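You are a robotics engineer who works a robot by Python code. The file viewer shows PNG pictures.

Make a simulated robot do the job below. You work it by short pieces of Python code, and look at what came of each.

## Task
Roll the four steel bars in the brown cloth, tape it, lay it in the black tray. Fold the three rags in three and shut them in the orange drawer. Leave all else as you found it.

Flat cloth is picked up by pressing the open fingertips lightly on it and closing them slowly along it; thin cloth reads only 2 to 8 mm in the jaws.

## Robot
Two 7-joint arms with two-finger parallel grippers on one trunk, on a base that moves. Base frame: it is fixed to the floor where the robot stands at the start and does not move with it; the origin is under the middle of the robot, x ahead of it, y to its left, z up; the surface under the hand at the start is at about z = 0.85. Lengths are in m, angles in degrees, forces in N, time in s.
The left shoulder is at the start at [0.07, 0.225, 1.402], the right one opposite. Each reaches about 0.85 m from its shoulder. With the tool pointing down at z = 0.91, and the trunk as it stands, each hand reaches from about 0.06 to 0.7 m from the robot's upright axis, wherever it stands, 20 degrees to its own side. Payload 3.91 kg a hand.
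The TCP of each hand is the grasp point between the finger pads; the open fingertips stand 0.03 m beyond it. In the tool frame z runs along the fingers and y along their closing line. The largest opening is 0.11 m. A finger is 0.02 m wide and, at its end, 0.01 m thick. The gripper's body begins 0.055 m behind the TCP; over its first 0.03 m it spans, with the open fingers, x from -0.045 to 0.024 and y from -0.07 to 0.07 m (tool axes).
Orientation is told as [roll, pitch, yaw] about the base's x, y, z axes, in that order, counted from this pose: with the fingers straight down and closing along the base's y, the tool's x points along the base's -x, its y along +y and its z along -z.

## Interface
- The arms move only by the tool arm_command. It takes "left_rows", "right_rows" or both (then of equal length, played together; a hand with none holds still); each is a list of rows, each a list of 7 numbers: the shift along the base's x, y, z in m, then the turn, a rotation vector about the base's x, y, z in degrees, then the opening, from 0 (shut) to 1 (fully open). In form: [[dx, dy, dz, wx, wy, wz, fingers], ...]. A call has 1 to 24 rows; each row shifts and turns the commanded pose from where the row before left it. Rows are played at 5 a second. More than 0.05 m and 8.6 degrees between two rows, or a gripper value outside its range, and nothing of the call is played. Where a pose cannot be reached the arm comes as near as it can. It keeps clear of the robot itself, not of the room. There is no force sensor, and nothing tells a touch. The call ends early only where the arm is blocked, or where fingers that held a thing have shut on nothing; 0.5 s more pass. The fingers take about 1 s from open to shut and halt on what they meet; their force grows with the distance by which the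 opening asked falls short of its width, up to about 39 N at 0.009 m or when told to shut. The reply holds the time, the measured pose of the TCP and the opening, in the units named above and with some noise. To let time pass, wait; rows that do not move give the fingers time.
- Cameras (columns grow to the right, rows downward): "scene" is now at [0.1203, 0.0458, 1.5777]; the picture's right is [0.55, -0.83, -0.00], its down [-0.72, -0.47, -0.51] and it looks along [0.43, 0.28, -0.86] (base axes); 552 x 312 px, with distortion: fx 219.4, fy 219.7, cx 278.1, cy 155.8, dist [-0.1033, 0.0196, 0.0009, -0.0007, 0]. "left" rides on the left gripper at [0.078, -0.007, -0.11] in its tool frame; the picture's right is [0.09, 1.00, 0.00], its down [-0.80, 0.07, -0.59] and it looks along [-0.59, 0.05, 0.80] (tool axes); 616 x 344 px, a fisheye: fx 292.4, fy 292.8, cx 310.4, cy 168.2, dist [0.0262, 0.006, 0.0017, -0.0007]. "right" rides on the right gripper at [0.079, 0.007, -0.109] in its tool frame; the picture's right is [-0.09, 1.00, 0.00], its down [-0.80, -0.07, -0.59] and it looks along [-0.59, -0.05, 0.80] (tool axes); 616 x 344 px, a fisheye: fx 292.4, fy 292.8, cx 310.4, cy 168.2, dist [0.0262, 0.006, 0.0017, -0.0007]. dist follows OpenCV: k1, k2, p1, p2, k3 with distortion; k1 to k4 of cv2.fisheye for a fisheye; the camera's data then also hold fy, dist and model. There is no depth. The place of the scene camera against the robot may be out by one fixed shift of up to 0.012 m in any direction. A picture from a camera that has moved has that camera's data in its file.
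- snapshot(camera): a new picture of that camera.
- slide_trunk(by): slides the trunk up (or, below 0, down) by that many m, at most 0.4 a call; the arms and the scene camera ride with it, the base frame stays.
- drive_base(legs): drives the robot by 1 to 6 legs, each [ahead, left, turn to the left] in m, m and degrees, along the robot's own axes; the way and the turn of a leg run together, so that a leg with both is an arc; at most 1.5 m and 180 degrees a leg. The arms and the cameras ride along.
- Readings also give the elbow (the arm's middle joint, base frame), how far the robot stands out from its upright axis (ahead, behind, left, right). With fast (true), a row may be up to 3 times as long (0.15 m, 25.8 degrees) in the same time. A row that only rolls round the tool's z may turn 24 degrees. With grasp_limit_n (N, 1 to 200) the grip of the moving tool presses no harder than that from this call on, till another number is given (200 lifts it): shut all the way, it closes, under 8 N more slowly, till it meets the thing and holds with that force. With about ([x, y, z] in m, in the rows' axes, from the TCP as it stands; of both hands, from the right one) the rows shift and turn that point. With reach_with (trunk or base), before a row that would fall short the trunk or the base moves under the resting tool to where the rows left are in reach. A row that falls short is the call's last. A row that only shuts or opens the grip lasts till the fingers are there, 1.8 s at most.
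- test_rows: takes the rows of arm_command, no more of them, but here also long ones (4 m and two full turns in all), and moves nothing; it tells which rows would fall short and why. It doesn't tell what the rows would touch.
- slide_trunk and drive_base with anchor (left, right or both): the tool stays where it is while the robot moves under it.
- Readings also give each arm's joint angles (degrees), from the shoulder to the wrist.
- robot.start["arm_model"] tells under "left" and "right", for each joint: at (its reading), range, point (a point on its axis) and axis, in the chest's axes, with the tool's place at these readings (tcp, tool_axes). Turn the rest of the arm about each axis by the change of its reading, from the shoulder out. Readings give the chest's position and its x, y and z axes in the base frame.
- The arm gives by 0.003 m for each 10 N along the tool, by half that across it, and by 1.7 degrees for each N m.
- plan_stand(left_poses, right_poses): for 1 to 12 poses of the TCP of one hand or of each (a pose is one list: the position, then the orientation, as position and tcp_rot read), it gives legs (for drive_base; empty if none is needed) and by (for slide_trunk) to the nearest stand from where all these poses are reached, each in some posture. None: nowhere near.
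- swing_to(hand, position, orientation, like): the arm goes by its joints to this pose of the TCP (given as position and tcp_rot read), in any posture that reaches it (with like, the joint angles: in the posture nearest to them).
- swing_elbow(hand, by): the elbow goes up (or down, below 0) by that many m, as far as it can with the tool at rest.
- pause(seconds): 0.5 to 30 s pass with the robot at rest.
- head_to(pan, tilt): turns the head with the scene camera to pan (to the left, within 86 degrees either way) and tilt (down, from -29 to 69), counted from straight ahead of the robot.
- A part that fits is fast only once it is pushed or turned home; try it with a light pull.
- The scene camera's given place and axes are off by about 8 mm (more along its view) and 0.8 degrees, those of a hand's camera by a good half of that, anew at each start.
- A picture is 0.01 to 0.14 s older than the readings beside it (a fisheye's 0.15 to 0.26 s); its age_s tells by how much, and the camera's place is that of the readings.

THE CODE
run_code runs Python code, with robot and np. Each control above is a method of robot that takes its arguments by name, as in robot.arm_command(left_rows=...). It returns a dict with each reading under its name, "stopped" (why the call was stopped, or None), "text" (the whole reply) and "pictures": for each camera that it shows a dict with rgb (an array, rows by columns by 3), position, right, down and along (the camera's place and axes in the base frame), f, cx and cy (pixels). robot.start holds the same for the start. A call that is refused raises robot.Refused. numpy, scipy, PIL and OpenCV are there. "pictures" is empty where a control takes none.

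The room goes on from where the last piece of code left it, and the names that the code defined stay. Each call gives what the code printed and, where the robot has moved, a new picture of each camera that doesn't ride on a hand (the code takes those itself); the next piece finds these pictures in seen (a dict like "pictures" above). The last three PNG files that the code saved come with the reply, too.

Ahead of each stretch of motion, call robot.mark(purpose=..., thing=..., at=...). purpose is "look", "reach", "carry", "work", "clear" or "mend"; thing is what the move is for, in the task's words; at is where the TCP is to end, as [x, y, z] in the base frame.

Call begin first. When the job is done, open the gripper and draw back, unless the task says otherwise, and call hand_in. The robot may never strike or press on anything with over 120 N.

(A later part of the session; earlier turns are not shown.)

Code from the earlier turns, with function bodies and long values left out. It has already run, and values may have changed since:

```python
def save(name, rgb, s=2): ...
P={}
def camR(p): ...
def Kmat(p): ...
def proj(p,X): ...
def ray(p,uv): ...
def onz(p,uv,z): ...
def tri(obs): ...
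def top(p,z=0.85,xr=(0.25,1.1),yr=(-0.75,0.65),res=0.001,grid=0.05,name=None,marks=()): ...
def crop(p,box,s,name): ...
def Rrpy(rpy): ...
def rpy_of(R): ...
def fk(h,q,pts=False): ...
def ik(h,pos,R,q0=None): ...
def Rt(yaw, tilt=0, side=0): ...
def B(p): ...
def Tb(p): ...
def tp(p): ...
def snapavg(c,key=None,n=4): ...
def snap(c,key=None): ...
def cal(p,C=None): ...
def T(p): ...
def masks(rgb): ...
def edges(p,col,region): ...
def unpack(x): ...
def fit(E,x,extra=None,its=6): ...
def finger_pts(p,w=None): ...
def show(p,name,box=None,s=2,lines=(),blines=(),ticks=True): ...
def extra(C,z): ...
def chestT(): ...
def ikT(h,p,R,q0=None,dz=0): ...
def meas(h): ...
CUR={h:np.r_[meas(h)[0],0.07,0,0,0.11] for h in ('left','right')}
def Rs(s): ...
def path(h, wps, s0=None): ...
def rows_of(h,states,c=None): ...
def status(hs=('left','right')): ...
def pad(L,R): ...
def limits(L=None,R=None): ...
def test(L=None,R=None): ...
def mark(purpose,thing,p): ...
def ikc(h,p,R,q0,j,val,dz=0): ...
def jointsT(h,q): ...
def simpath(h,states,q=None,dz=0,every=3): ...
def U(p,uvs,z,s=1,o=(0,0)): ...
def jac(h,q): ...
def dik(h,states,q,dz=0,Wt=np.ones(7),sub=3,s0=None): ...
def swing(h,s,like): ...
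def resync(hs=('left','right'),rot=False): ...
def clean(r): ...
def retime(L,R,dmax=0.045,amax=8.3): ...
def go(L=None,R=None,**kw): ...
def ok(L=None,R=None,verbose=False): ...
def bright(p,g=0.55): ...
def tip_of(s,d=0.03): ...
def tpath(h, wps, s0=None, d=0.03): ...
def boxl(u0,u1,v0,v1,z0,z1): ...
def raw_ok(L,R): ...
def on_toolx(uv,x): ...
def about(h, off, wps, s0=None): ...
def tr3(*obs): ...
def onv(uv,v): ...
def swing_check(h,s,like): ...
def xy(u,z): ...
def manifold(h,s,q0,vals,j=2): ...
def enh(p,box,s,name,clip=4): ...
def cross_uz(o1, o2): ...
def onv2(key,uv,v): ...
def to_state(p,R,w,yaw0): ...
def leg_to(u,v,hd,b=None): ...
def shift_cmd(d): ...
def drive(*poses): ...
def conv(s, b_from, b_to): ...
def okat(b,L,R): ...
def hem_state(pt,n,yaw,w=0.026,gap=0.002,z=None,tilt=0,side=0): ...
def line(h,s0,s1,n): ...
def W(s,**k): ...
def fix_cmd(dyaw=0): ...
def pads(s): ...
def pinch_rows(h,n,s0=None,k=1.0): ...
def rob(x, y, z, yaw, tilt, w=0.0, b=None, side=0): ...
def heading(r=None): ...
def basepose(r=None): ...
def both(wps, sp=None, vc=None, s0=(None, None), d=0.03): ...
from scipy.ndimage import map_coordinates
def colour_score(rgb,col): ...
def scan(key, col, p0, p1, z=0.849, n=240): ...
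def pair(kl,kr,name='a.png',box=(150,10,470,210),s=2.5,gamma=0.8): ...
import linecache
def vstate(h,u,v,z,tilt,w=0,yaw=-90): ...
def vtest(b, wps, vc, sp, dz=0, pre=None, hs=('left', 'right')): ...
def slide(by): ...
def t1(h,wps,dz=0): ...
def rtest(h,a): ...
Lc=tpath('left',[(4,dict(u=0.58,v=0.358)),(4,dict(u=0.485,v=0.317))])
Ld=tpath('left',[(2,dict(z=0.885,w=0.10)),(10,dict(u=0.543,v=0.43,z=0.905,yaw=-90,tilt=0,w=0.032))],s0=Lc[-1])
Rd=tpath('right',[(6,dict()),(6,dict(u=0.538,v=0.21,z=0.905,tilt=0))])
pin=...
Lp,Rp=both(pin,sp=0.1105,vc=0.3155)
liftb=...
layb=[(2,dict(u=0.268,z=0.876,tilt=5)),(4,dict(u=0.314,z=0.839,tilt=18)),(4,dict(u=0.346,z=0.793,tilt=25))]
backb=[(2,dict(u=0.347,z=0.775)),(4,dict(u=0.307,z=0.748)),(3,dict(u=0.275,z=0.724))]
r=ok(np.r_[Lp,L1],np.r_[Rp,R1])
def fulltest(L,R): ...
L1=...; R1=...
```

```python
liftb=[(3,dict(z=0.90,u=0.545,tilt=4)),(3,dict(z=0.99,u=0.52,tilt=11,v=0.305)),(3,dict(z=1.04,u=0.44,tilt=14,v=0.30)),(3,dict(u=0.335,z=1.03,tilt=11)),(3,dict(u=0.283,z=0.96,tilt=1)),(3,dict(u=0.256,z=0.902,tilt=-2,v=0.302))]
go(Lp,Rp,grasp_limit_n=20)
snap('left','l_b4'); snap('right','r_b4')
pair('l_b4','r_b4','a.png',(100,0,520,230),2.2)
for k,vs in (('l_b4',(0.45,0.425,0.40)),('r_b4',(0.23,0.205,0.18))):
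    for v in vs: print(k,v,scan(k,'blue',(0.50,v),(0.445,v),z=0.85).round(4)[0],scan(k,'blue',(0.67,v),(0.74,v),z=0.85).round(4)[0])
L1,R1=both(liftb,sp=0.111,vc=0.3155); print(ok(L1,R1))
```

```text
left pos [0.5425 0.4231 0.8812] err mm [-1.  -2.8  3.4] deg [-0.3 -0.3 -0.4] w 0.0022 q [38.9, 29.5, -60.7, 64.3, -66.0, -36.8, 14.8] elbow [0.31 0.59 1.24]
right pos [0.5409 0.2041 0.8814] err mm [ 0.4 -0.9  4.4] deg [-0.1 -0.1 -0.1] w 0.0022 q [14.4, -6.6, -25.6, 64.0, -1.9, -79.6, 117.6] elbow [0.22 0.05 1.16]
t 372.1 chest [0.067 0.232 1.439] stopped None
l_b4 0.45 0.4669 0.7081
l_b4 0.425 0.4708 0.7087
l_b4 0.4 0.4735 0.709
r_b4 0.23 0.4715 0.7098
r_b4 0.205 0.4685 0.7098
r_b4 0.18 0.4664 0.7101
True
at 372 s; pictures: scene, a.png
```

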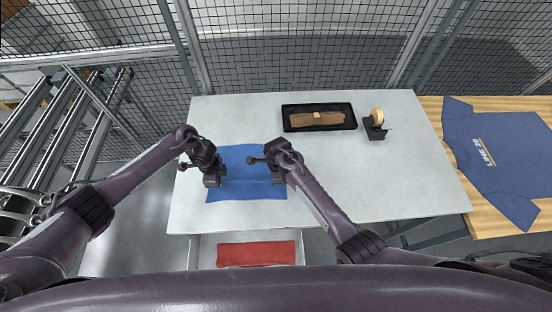

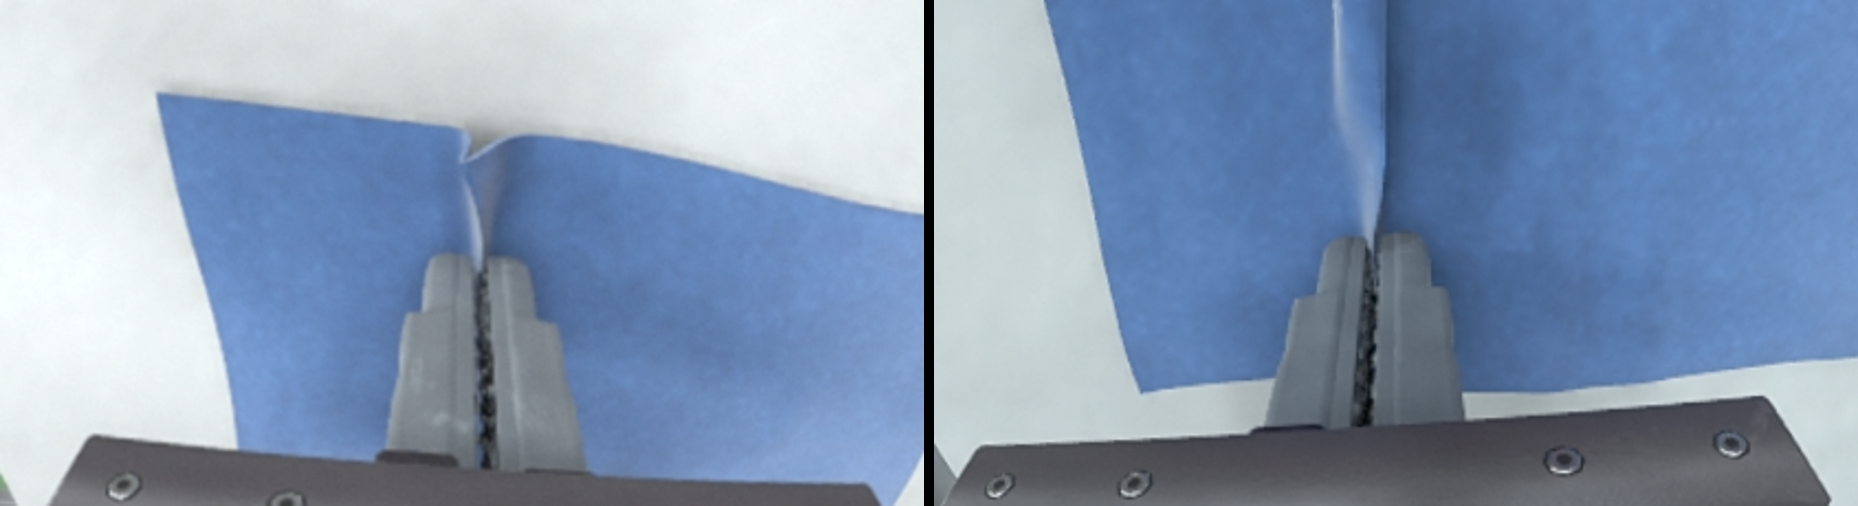

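```python
mark('carry','the blue rag',(0.257,0.302,0.932))
go(L1,R1)
snap('left','l_b5'); snap('right','r_b5')
pair('l_b5','r_b5','a.png',(150,0,470,200),2.8)
L2,R2=both(layb+backb,sp=0.111,vc=0.302); print(ok(L2,R2))
```

```text
left pos [0.2566 0.411  0.9338] err mm [-0.5 -2.   1.8] deg [ 0.  -0.  -0.5] w 0.0019 q [55.6, 52.6, -116.0, 123.0, -51.6, -43.1, 59.5] elbow [0.29 0.68 1.32]
right pos [0.2574 0.1897 0.9345] err mm [ 0.3 -1.2  2.5] deg [-0.3 -0.   0. ] w 0.0022 q [-19.5, 22.9, -51.2, 115.9, 6.5, -87.4, 137.6] elbow [ 0.05 -0.1   1.17]
t 376.9 chest [0.065 0.232 1.439] stopped None
True
at 378 s; pictures: scene, a.png
```

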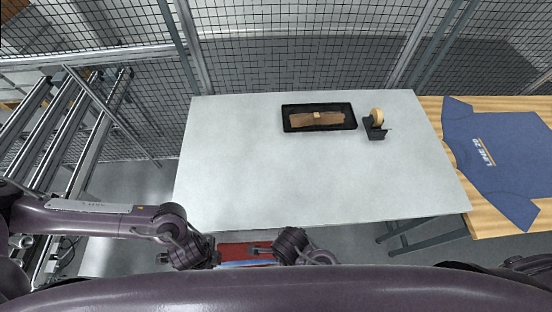

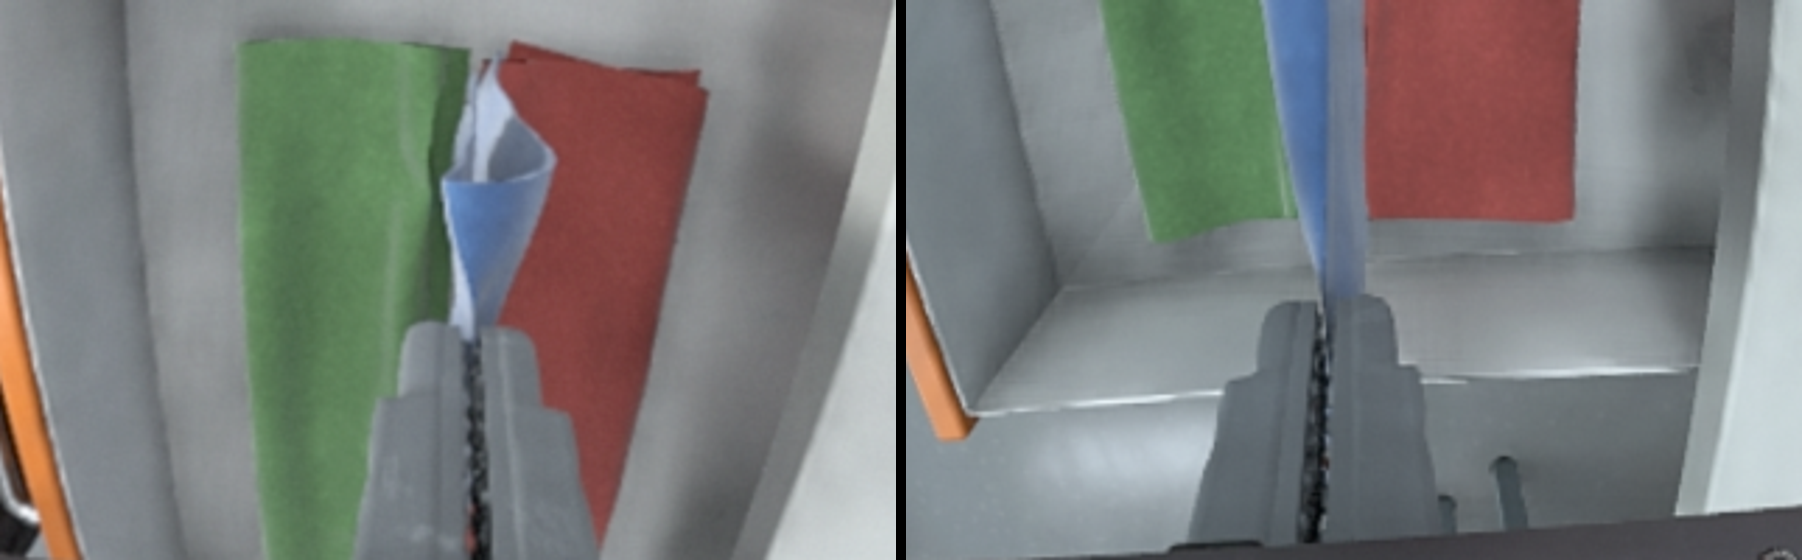

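```python
mark('work','the blue rag',(0.333,0.302,0.82))
L2,R2=both(layb,sp=0.111,vc=0.302); go(L2,R2)
snap('left','l_b6'); snap('right','r_b6')
pair('l_b6','r_b6','a.png',(100,0,420,200),2.8)
for k,vs in (('l_b6',(0.44,0.41,0.38,0.35,0.32)),('r_b6',(0.25,0.22,0.19,0.165))):
    for v in vs: print(k,v,scan(k,'blue',(0.295,v),(0.24,v),z=0.712).round(4))
```

```text
left pos [0.3317 0.4109 0.8212] err mm [-1.7 -2.   1. ] deg [ 0.1  0.2 -0.4] w 0.0022 q [40.9, 43.7, -125.8, 98.5, 15.4, -52.5, 12.9] elbow [0.28 0.65 1.26]
right pos [0.3332 0.1901 0.8223] err mm [-0.1 -0.9  2.1] deg [-0.6  0.1 -0.2] w 0.0022 q [8.2, 25.8, -87.6, 88.4, 31.3, -58.4, 149.9] elbow [ 0.17 -0.11  1.16]
t 380.4 chest [0.066 0.232 1.439] stopped None
l_b6 0.44 [0.2506 0.44  ]
l_b6 0.41 [0.2501 0.41  ]
l_b6 0.38 [0.2506 0.38  ]
l_b6 0.35 [0.2485 0.35  ]
l_b6 0.32 [0.2458 0.32  ]
r_b6 0.25 [0.2543 0.25  ]
r_b6 0.22 [0.2575 0.22  ]
r_b6 0.19 [0.2573 0.19  ]
r_b6 0.165 [0.2556 0.165 ]
at 381 s; pictures: scene, a.png
```

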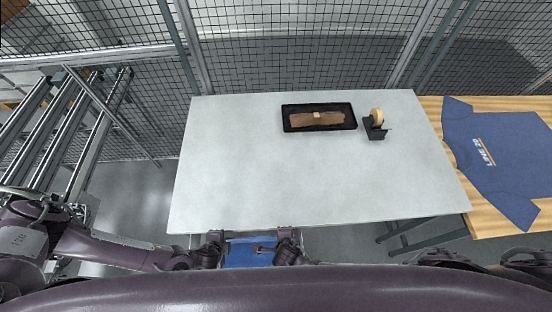

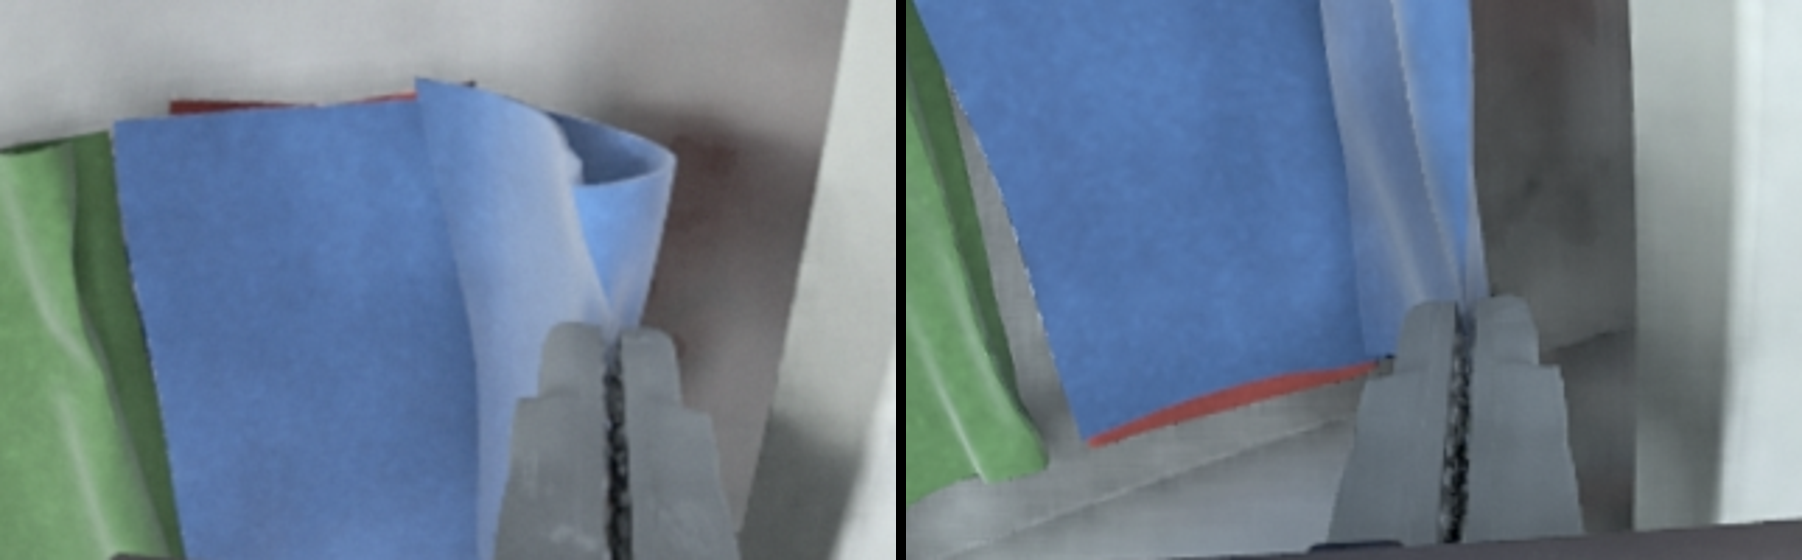

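```python
for z in (0.714,0.722,0.73):
    print(z,U(P['l_b6'],[(249,28),(262,85),(270,140)],z).round(3).tolist(),U(P['r_b6'],[(248,5),(257,71),(263,125)],z).round(3).tolist())
print('red before',U(P['l_r4'],[(261,31),(283,90)],0.714).round(3).tolist(),U(P['r_r4'],[(267,50),(268,110)],0.714).round(3).tolist())
backb=[(1,dict(u=0.351,z=0.789)),(2,dict(u=0.349,z=0.773)),(4,dict(u=0.302,z=0.748)),(3,dict(z=0.726,tilt=23,L=dict(u=0.263),R=dict(u=0.267)))]
L2,R2=both(backb,sp=0.111,vc=0.302); print(ok(L2,R2))
```

```text
0.714 [[0.326, 0.453, 0.714], [0.336, 0.409, 0.714], [0.343, 0.359, 0.714]] [[0.346, 0.25, 0.714], [0.345, 0.199, 0.714], [0.343, 0.152, 0.714]]
0.722 [[0.324, 0.454, 0.722], [0.334, 0.412, 0.722], [0.341, 0.364, 0.722]] [[0.345, 0.25, 0.722], [0.344, 0.201, 0.722], [0.341, 0.156, 0.722]]
0.73 [[0.323, 0.456, 0.73], [0.332, 0.415, 0.73], [0.338, 0.369, 0.73]] [[0.343, 0.251, 0.73], [0.342, 0.204, 0.73], [0.339, 0.16, 0.73]]
red before [[0.332, 0.449, 0.714], [0.35, 0.403, 0.714]] [[0.353, 0.213, 0.714], [0.346, 0.166, 0.714]]
True
at 381 s; pictures: scene
```

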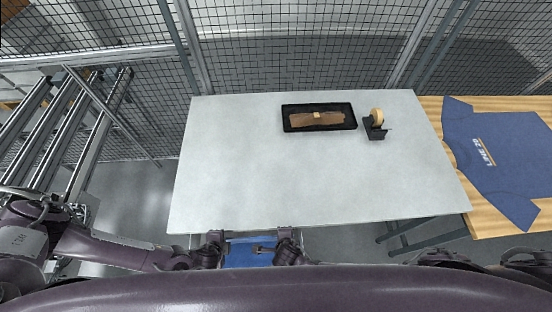

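```python
mark('work','the blue rag',(0.253,0.302,0.754))
backb=[(2,dict(u=0.348,z=0.775)),(4,dict(u=0.302,z=0.748)),(3,dict(z=0.726,tilt=23,L=dict(u=0.263),R=dict(u=0.267)))]
L2,R2=both(backb,sp=0.111,vc=0.302); print(ok(L2,R2)); go(L2,R2)
snapavg('left','l_b7',2); snapavg('right','r_b7',2)
pair('l_b7','r_b7','a.png',(200,0,500,200),3)
for k,vs in (('l_b7',(0.44,0.425)),('r_b7',(0.25,0.22,0.20))):
    for v in vs: print(k,v,scan(k,'blue',(0.268,v),(0.235,v),z=0.713).round(4),scan(k,'blue',(0.32,v),(0.38,v),z=0.716).round(4))
```

```text
True
left pos [0.2493 0.4107 0.7549] err mm [-2.  -2.3  1.3] deg [ 0.  -0.  -0.4] w 0.0019 q [25.3, 36.7, -124.8, 84.0, 27.6, -48.2, 7.5] elbow [0.23 0.62 1.21]
right pos [0.2546 0.19   0.7557] err mm [-0.7 -1.   2.1] deg [-0.5 -0.  -0.2] w 0.0022 q [-0.7, 19.5, -88.5, 73.5, 35.9, -47.7, 149.7] elbow [ 0.13 -0.08  1.15]
t 383.0 chest [0.064 0.232 1.44 ] stopped None
l_b7 0.44 [0.2539 0.44  ] [0.3386 0.44  ]
l_b7 0.425 [0.2532 0.425 ] [0.3388 0.425 ]
r_b7 0.25 [0.2581 0.25  ] [0.3454 0.25  ]
r_b7 0.22 [0.2607 0.22  ] [0.3466 0.22  ]
r_b7 0.2 [0.2589 0.2   ] [0.3471 0.2   ]
at 383 s; pictures: scene, a.png
```

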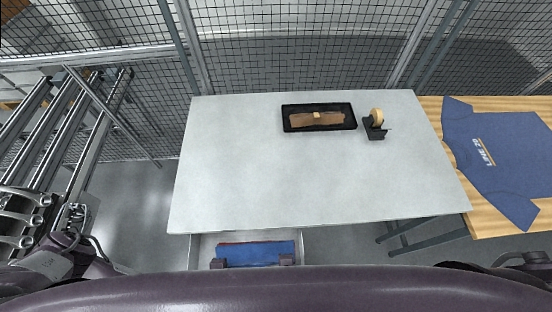

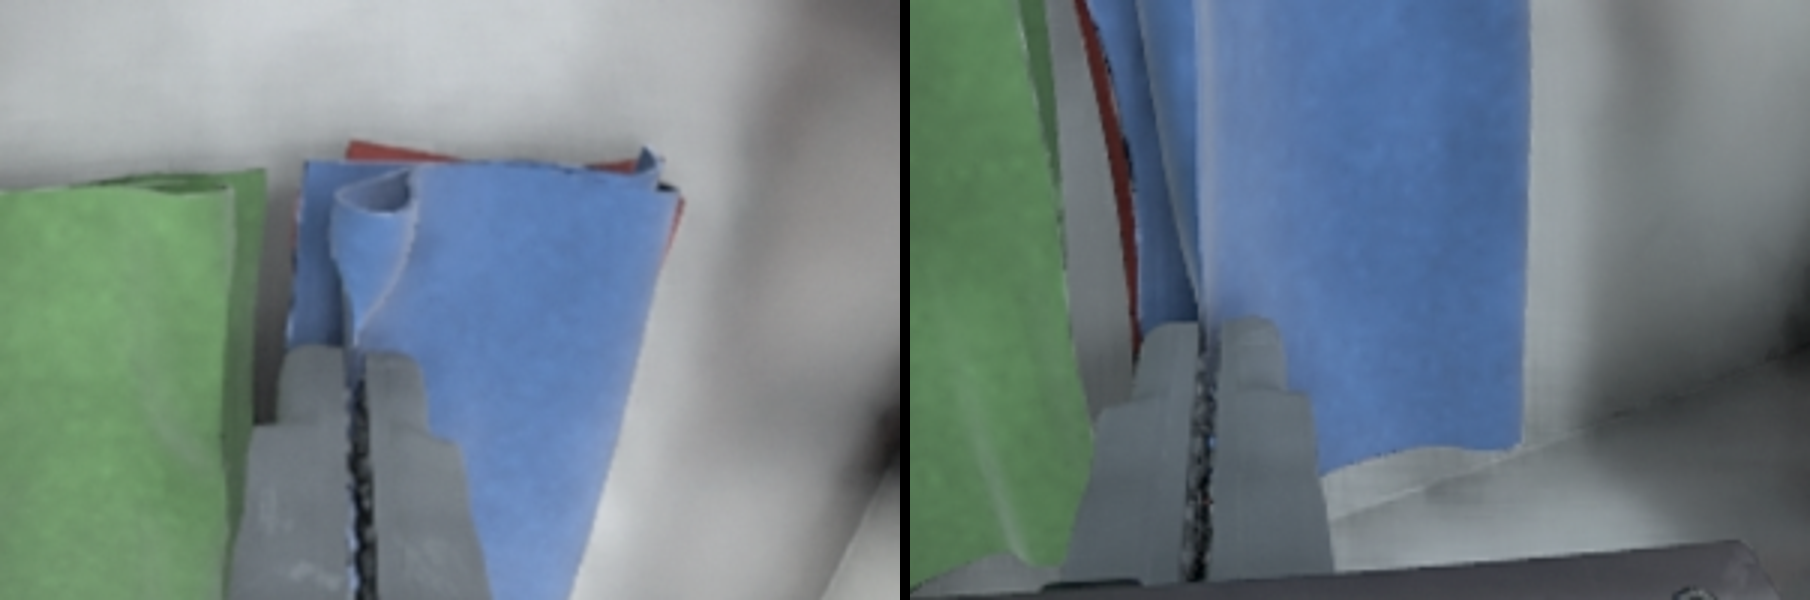

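```python
mark('clear','the blue rag',(0.245,0.302,0.85))
relb=[(2,dict(w=0.018,du=-0.010,z=0.729,tilt=20)),(2,dict(w=0.024,du=-0.007,z=0.742,tilt=16)),(3,dict(u=0.24,z=0.82,tilt=6,w=0.03))]
Lr,Rr=both(relb,sp=0.111,vc=0.302); print(ok(Lr,Rr))
go(Lr,Rr,quiet=True)
snapavg('left','l_b8',3); snapavg('right','r_b8',3)
pair('l_b8','r_b8','a.png',(170,0,490,230),2.9)
top(T(bright(P['l_b8'],0.8)),z=0.71,name='b.png',xr=(0.12,0.38),yr=(0.27,0.48),res=0.0003,grid=0.02)
top(T(bright(P['r_b8'],0.8)),z=0.71,name='c.png',xr=(0.12,0.38),yr=(0.11,0.29),res=0.0003,grid=0.02)
```

```text
True
at 385 s; pictures: scene, a.png, b.png, c.png
```

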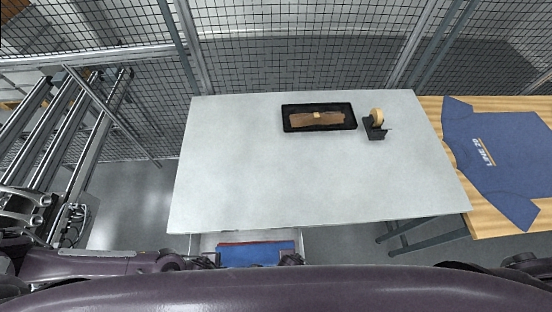

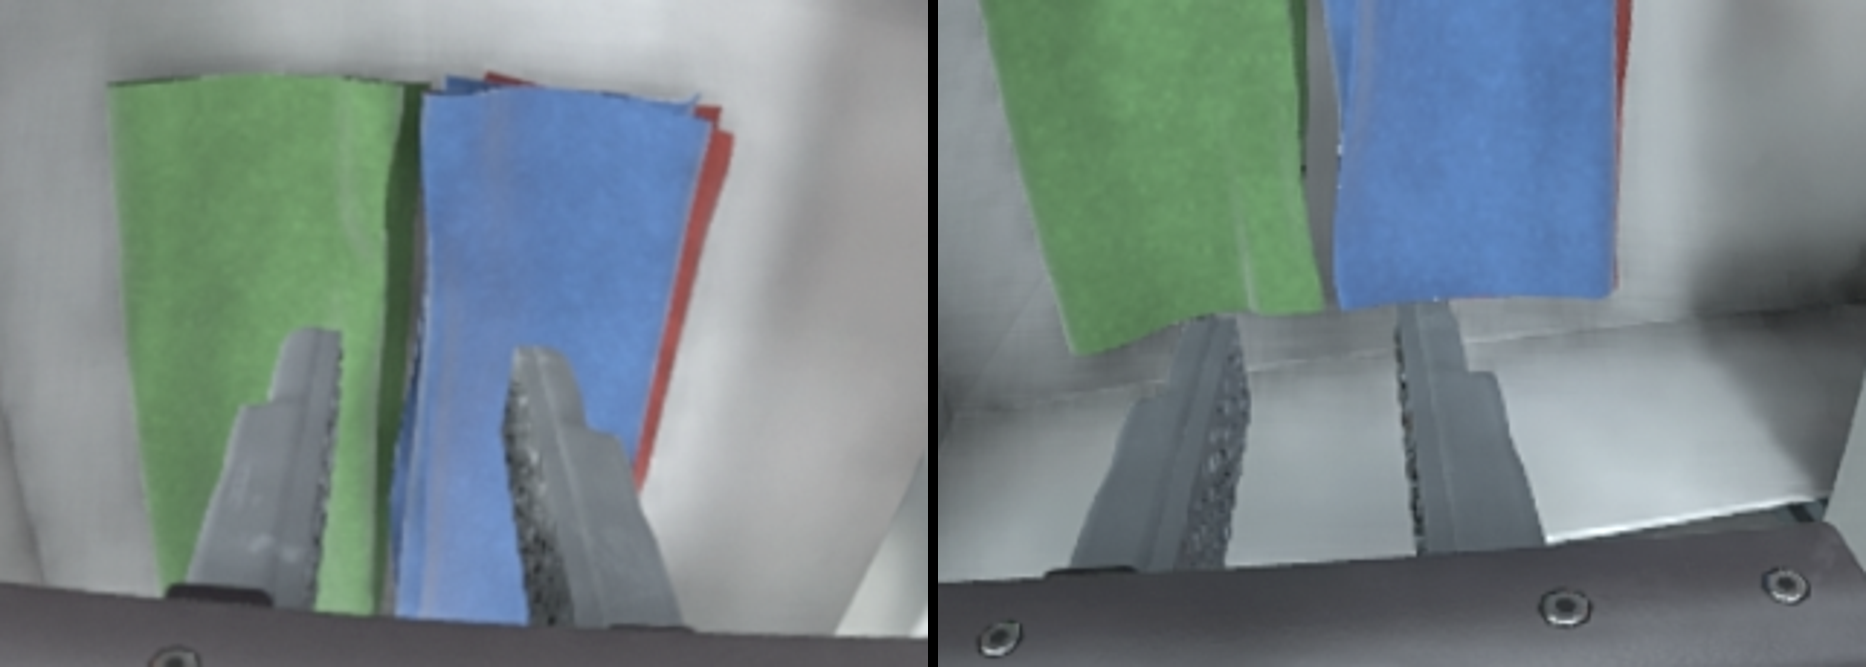

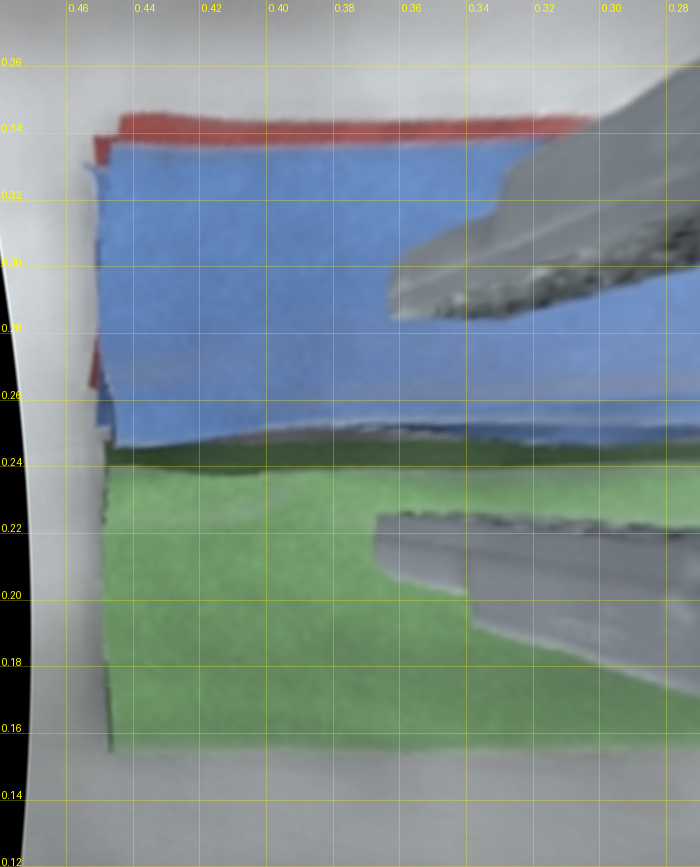

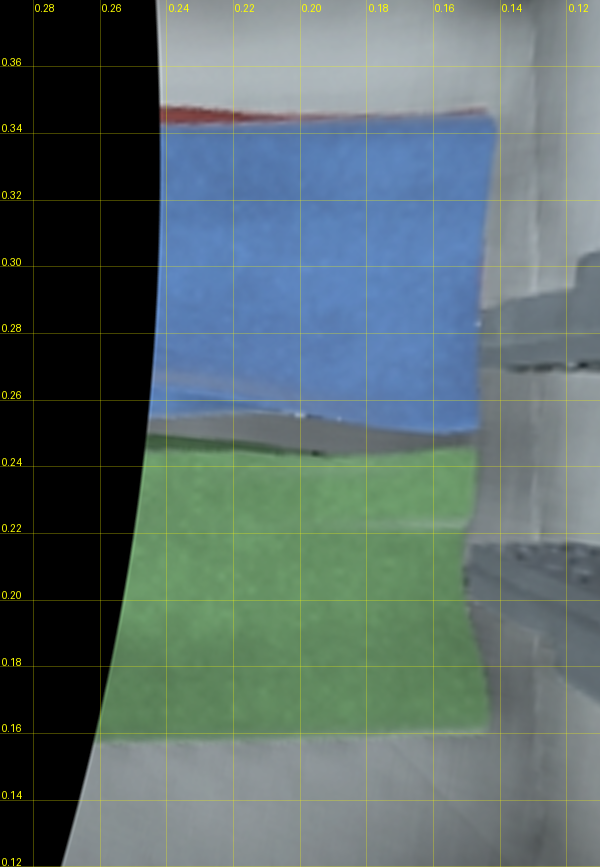

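```python
print('bar',U(P['l_h6'],[(158,122),(166,160),(178,200),(168,111)],0.7656).round(3).tolist(),U(P['r_h6'],[(116,3),(123,30),(133,40)],0.7656).round(3).tolist())
for vv in (0.385,0.375):
    La=tpath('left',[(2,dict(u=0.19,z=0.868,tilt=4,w=0.015)),(3,dict(u=0.07,v=0.40,z=0.872,tilt=3,w=0.0)),(2,dict(u=0.026,v=vv,z=0.83,tilt=4)),(3,dict(u=0.023,z=0.749,tilt=6))])
    Lb=tpath('left',[(2,dict(u=0.045,z=0.7635,tilt=8)),(8,dict(u=0.285,z=0.759,tilt=26)),(3,dict(u=0.3195,z=0.758,tilt=28))],s0=La[-1],d=0.015)
    Ra=tpath('right',[(3,dict(u=0.27,z=0.89,v=0.16,tilt=8,w=0.05)),(5,dict(u=0.33,v=0.0,z=0.96,tilt=10,w=0.11))])
    print(vv,ok(La,Ra),ok(np.r_[La,Lb],Ra))
```

```text
bar [[0.037, 0.386, 0.766], [0.037, 0.351, 0.766], [0.039, 0.307, 0.766], [0.049, 0.397, 0.766]] [[0.038, 0.272, 0.766], [0.038, 0.252, 0.766], [0.045, 0.244, 0.766]]
0.385 True True
0.375 True True
at 385 s; pictures: scene
```

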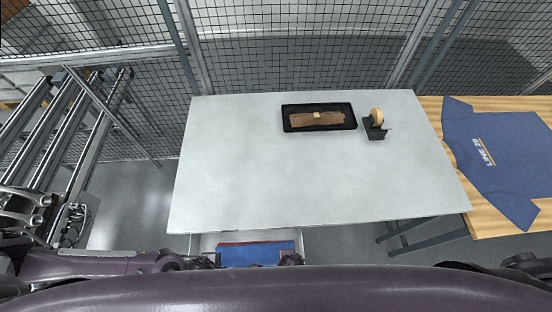

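```python
mark('reach','the orange drawer',(0.015,0.38,0.78))
La=tpath('left',[(2,dict(u=0.19,z=0.868,tilt=4,w=0.015)),(3,dict(u=0.07,v=0.395,z=0.872,tilt=3,w=0.0)),(2,dict(u=0.02,v=0.382,z=0.845,tilt=3))])
Ra=tpath('right',[(3,dict(u=0.27,z=0.89,v=0.16,tilt=8,w=0.05)),(4,dict(u=0.33,v=0.02,z=0.95,tilt=10,w=0.11))])
r=ok(La,Ra); print(r)
if r is True:
    go(La,Ra)
    snapavg('left','l_d1',3)
    bar=lambda u:[(u,0.245,0.7656),(u,0.41,0.7656)]
    show(bright(P['l_d1'],0.8),'a.png',(160,0,520,230),4,lines=[bar(0.052)])
    show(bright(P['l_h6'],0.8),'b.png',(130,60,260,210),6,lines=[bar(0.052)])
```

```text
True
left pos [0.0164 0.3805 0.8762] err mm [-2.  -1.4  1.2] deg [-0.2 -0.2 -0.6] w 0.0 q [7.4, 42.5, -130.9, 109.4, 53.8, -61.4, -18.9] elbow [0.15 0.65 1.21]
right pos [0.3238 0.0185 0.982 ] err mm [-1.  -1.5  2.5] deg [-0.1 -0.  -0.1] w 0.1099 q [-44.2, 7.5, -1.2, 131.1, -14.1, -76.1, 110.0] elbow [-0.06 -0.03  1.21]
t 388.1 chest [0.063 0.231 1.439] stopped None
at 388 s; pictures: scene, a.png, b.png
```

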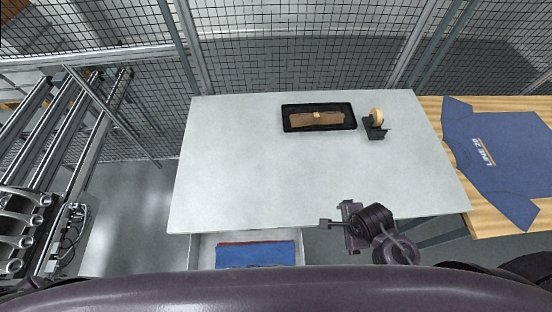

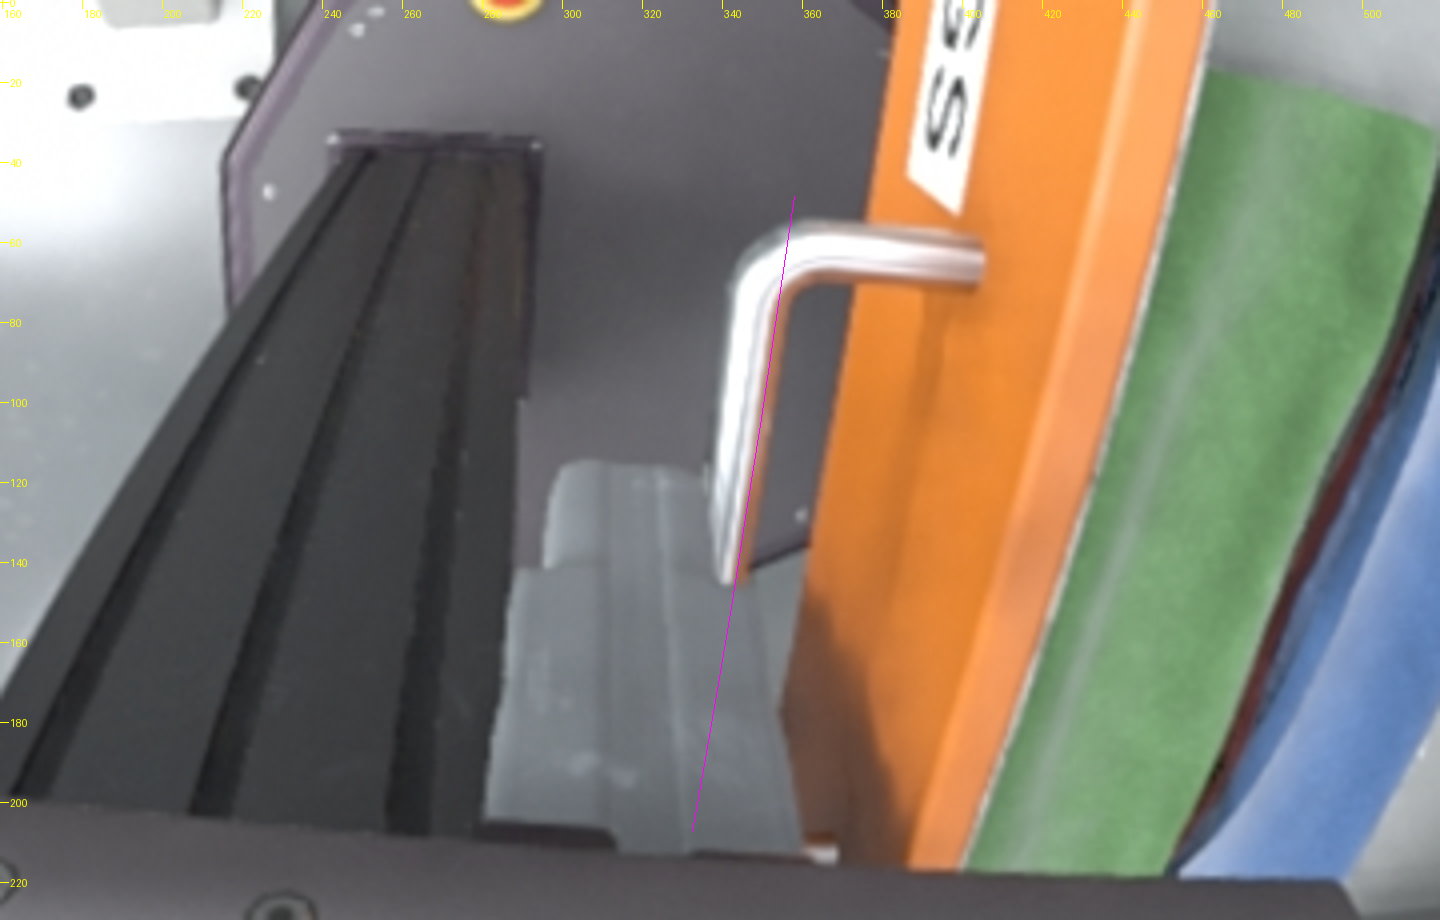

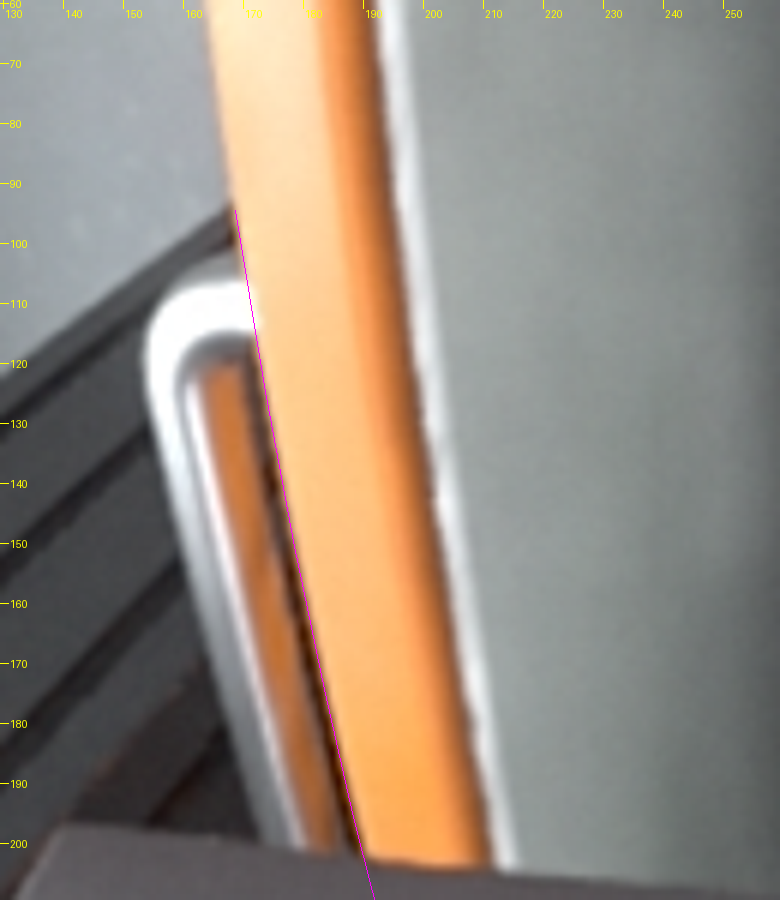

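```python
print('bar',cross_uz(('l_d1',(345.5,100)),('l_h6',(164.5,140))),cross_uz(('l_d1',(343,120)),('l_h6',(169,160))))
print('foot',U(P['l_d1'],[(404,65),(380,62),(350,70)],0.7656).round(4).tolist())
print('face top front',cross_uz(('l_d1',(424,100)),('l_h6',(167,85))),'back',cross_uz(('l_d1',(437,100)),('l_h6',(193,85))))
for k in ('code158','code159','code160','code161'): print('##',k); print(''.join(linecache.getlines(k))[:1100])
```

```text
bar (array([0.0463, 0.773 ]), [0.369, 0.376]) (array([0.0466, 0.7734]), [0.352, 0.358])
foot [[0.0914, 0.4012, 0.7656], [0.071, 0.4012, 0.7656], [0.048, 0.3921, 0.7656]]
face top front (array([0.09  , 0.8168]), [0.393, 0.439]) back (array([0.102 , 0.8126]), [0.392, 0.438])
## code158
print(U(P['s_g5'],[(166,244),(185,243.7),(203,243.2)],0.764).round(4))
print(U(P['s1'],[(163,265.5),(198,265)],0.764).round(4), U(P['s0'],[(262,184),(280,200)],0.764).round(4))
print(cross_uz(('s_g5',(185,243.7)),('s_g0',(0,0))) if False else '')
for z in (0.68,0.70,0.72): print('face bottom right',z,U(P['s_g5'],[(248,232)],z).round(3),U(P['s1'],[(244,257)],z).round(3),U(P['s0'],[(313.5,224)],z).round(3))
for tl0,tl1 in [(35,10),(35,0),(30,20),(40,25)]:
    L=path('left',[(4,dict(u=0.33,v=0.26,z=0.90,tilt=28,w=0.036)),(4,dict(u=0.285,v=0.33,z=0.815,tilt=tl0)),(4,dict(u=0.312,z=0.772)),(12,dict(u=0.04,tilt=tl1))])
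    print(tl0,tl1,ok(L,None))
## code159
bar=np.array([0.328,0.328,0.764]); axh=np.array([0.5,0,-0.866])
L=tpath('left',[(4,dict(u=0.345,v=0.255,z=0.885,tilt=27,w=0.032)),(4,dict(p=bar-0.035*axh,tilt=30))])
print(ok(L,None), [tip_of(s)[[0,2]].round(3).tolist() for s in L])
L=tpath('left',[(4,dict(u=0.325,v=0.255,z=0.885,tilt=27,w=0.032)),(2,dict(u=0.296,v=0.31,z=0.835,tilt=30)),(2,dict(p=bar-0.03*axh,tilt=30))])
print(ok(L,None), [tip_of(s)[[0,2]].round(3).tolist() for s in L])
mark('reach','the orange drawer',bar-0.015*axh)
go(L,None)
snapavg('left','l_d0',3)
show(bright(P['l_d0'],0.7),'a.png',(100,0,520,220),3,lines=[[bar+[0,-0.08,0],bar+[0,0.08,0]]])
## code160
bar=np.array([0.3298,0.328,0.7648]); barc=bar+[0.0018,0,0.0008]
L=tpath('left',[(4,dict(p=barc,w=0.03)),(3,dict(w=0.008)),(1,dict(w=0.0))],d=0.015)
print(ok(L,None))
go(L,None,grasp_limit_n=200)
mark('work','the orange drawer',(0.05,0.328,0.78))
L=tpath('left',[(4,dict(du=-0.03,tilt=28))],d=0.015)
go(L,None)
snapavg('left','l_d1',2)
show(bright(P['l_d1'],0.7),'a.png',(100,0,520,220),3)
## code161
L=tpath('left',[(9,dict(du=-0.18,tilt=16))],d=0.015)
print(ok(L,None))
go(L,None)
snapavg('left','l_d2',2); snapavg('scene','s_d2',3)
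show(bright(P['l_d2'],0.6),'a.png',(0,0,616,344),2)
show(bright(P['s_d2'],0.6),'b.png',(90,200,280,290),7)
at 388 s; pictures: none, as the robot has not moved
```

```python
La=tpath('left',[(2,dict(u=0.019,v=0.377,z=0.785,tilt=4)),(2,dict(u=0.021,z=0.753,tilt=6))])
Lb=tpath('left',[(2,dict(u=0.04,z=0.767,tilt=8)),(9,dict(u=0.29,z=0.762,tilt=26)),(3,dict(u=0.3195,z=0.761,tilt=28))],s0=La[-1],d=0.015)
r=ok(np.r_[La,Lb],None); print(r)
if r is True:
    mark('work','the orange drawer',Lb[-1])
    go(np.r_[La,Lb],None)
    snapavg('left','l_d3',3); snapavg('scene','s_d3',4)
    show(bright(P['l_d3'],0.7),'a.png',(160,0,520,230),4)
    show(bright(P['l_d0'],0.7),'b.png',(160,0,520,230),4)
    show(bright(P['s_d3'],0.6),'c.png',(160,200,330,280),8)
```

```text
True
left pos [0.3081 0.3743 0.7744] err mm [-4.4 -2.7  0.2] deg [ 0.1  0.2 -0.5] w 0.0 q [16.9, 36.7, -105.5, 84.6, 30.0, -47.5, -10.1] elbow [0.2  0.62 1.2 ]
t 392.2 chest [0.063 0.231 1.439] stopped None
at 392 s; pictures: scene, a.png, b.png, c.png
```

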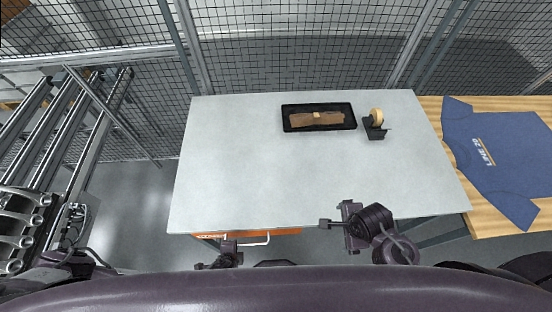

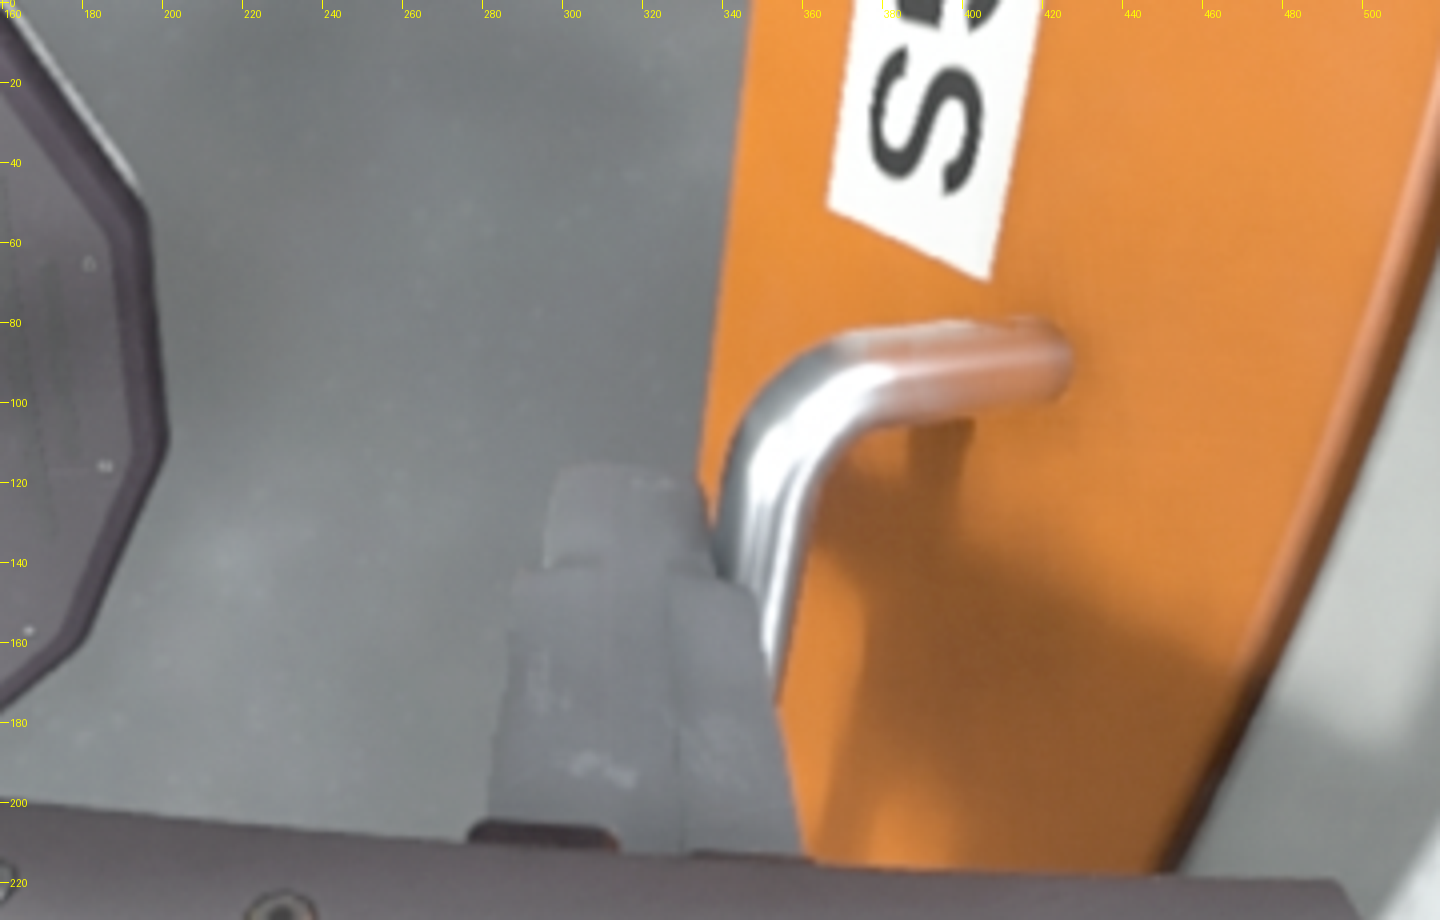

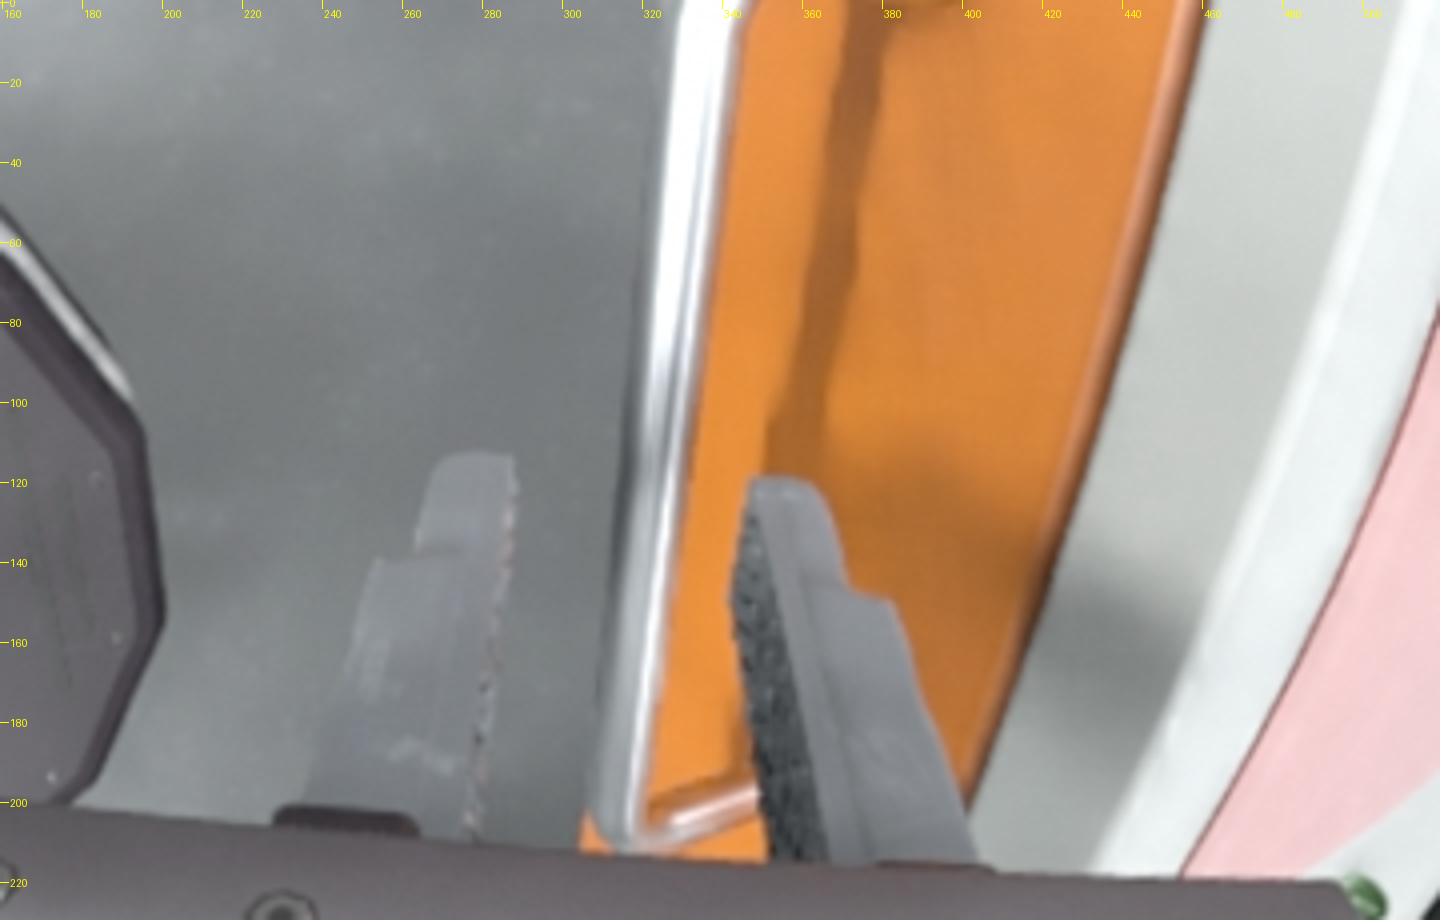

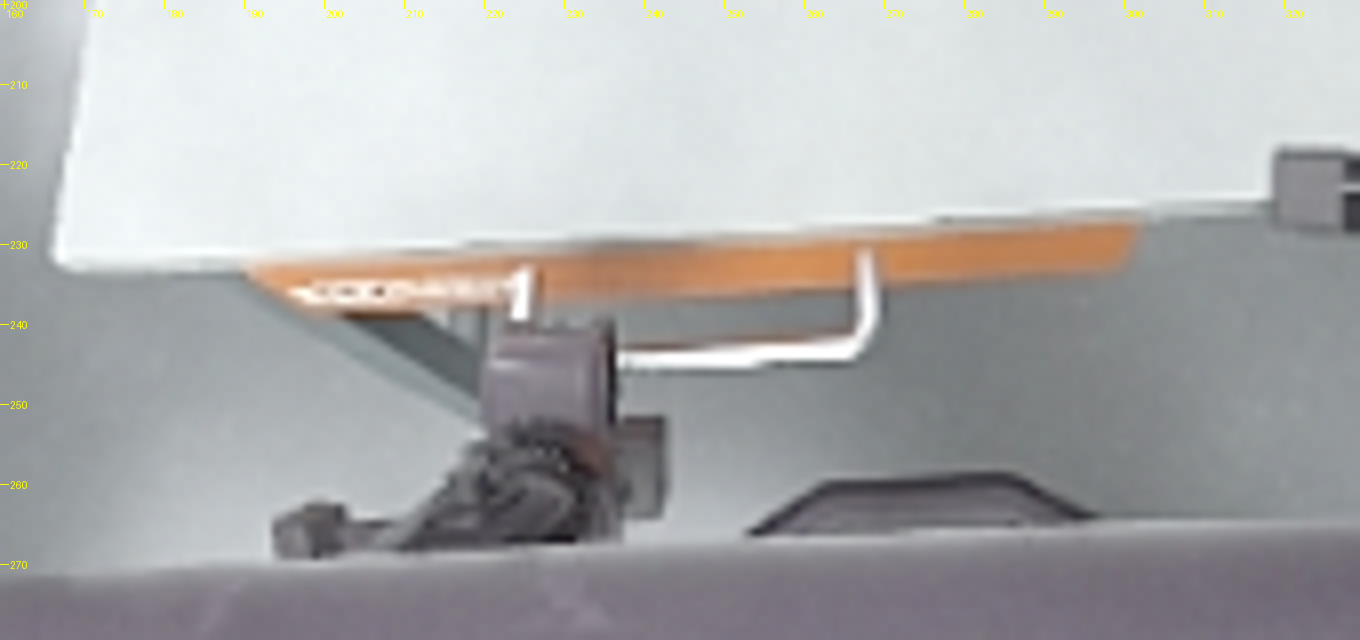

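```python
def edge_u(key,z,v,u0,u1,mode):
    q=T(P[key]); us=np.linspace(u0,u1,300); pts=np.c_[us,np.full(300,v),np.full(300,z)]; uv=np.array(proj(q,pts))
    im=q['rgb'].astype(float); sc=(im[...,0]-im[...,2])/(im.sum(2)+1)
    s=map_coordinates(sc,[uv[:,1],uv[:,0]],order=1,mode='nearest'); i=np.where(s>0.15)[0]
    return round(us[i[0] if mode=='first' else i[-1]],4)
for key,vs in (('l_d0',(0.31,0.33,0.35)),('l_d3',(0.37,0.39,0.41))):
    print(key,T(P[key])['position'].round(3),'orange meets table edge',[edge_u(key,0.82,v,0.35,0.39,'last') for v in vs],'bottom edge',[edge_u(key,0.695,v+0.02,0.345,0.40,'first') for v in vs[1:]])
print('bar',U(P['l_d0'],[(326,100),(332,40)],0.768).round(4).tolist(),U(P['l_d3'],[(351.5,135),(350,142)],0.768).round(4).tolist())
print('face top',U(P['l_d0'],[(432,100),(451,20)],0.817).round(4).tolist(),U(P['l_d3'],[(493,100),(513,30)],0.817).round(4).tolist())
print('table top edge',U(P['l_d0'],[(470,130),(490,80)],0.845).round(4).tolist())
print('scene: face bottom edge now/before',U(P['s_d3'],[(275,235),(295,233.7)],0.695).round(4).tolist(),'bar',U(P['s_d3'],[(250,244)],0.768).round(4).tolist(),U(P['s_g5'],[(185,243.7)],0.768).round(4).tolist())
show(bright(P['s_g5'],0.6),'a.png',(100,200,270,280),8)
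```

```text
l_d0 [0.234 0.406 0.905] orange meets table edge [np.float64(0.3642), np.float64(0.364), np.float64(0.3644)] bottom edge [np.float64(0.3871), np.float64(0.3875)]
l_d3 [0.249 0.453 0.867] orange meets table edge [np.float64(0.3632), np.float64(0.3642), np.float64(0.3639)] bottom edge [np.float64(0.3671), np.float64(0.3669)]
bar [[0.3286, 0.3349, 0.768], [0.3279, 0.3724, 0.768]] [[0.3297, 0.3819, 0.768], [0.3295, 0.3779, 0.768]]
face top [[0.3649, 0.3525, 0.817], [0.3632, 0.397, 0.817]] [[0.3584, 0.421, 0.817], [0.3563, 0.4493, 0.817]]
table top edge [[0.3645, 0.3493, 0.845], [0.3666, 0.3762, 0.845]]
scene: face bottom edge now/before [[0.3675, 0.2201, 0.695], [0.3681, 0.1385, 0.695]] bar [[0.3259, 0.3135, 0.768]] [[0.3269, 0.3245, 0.768]]
at 392 s; pictures: a.png
```

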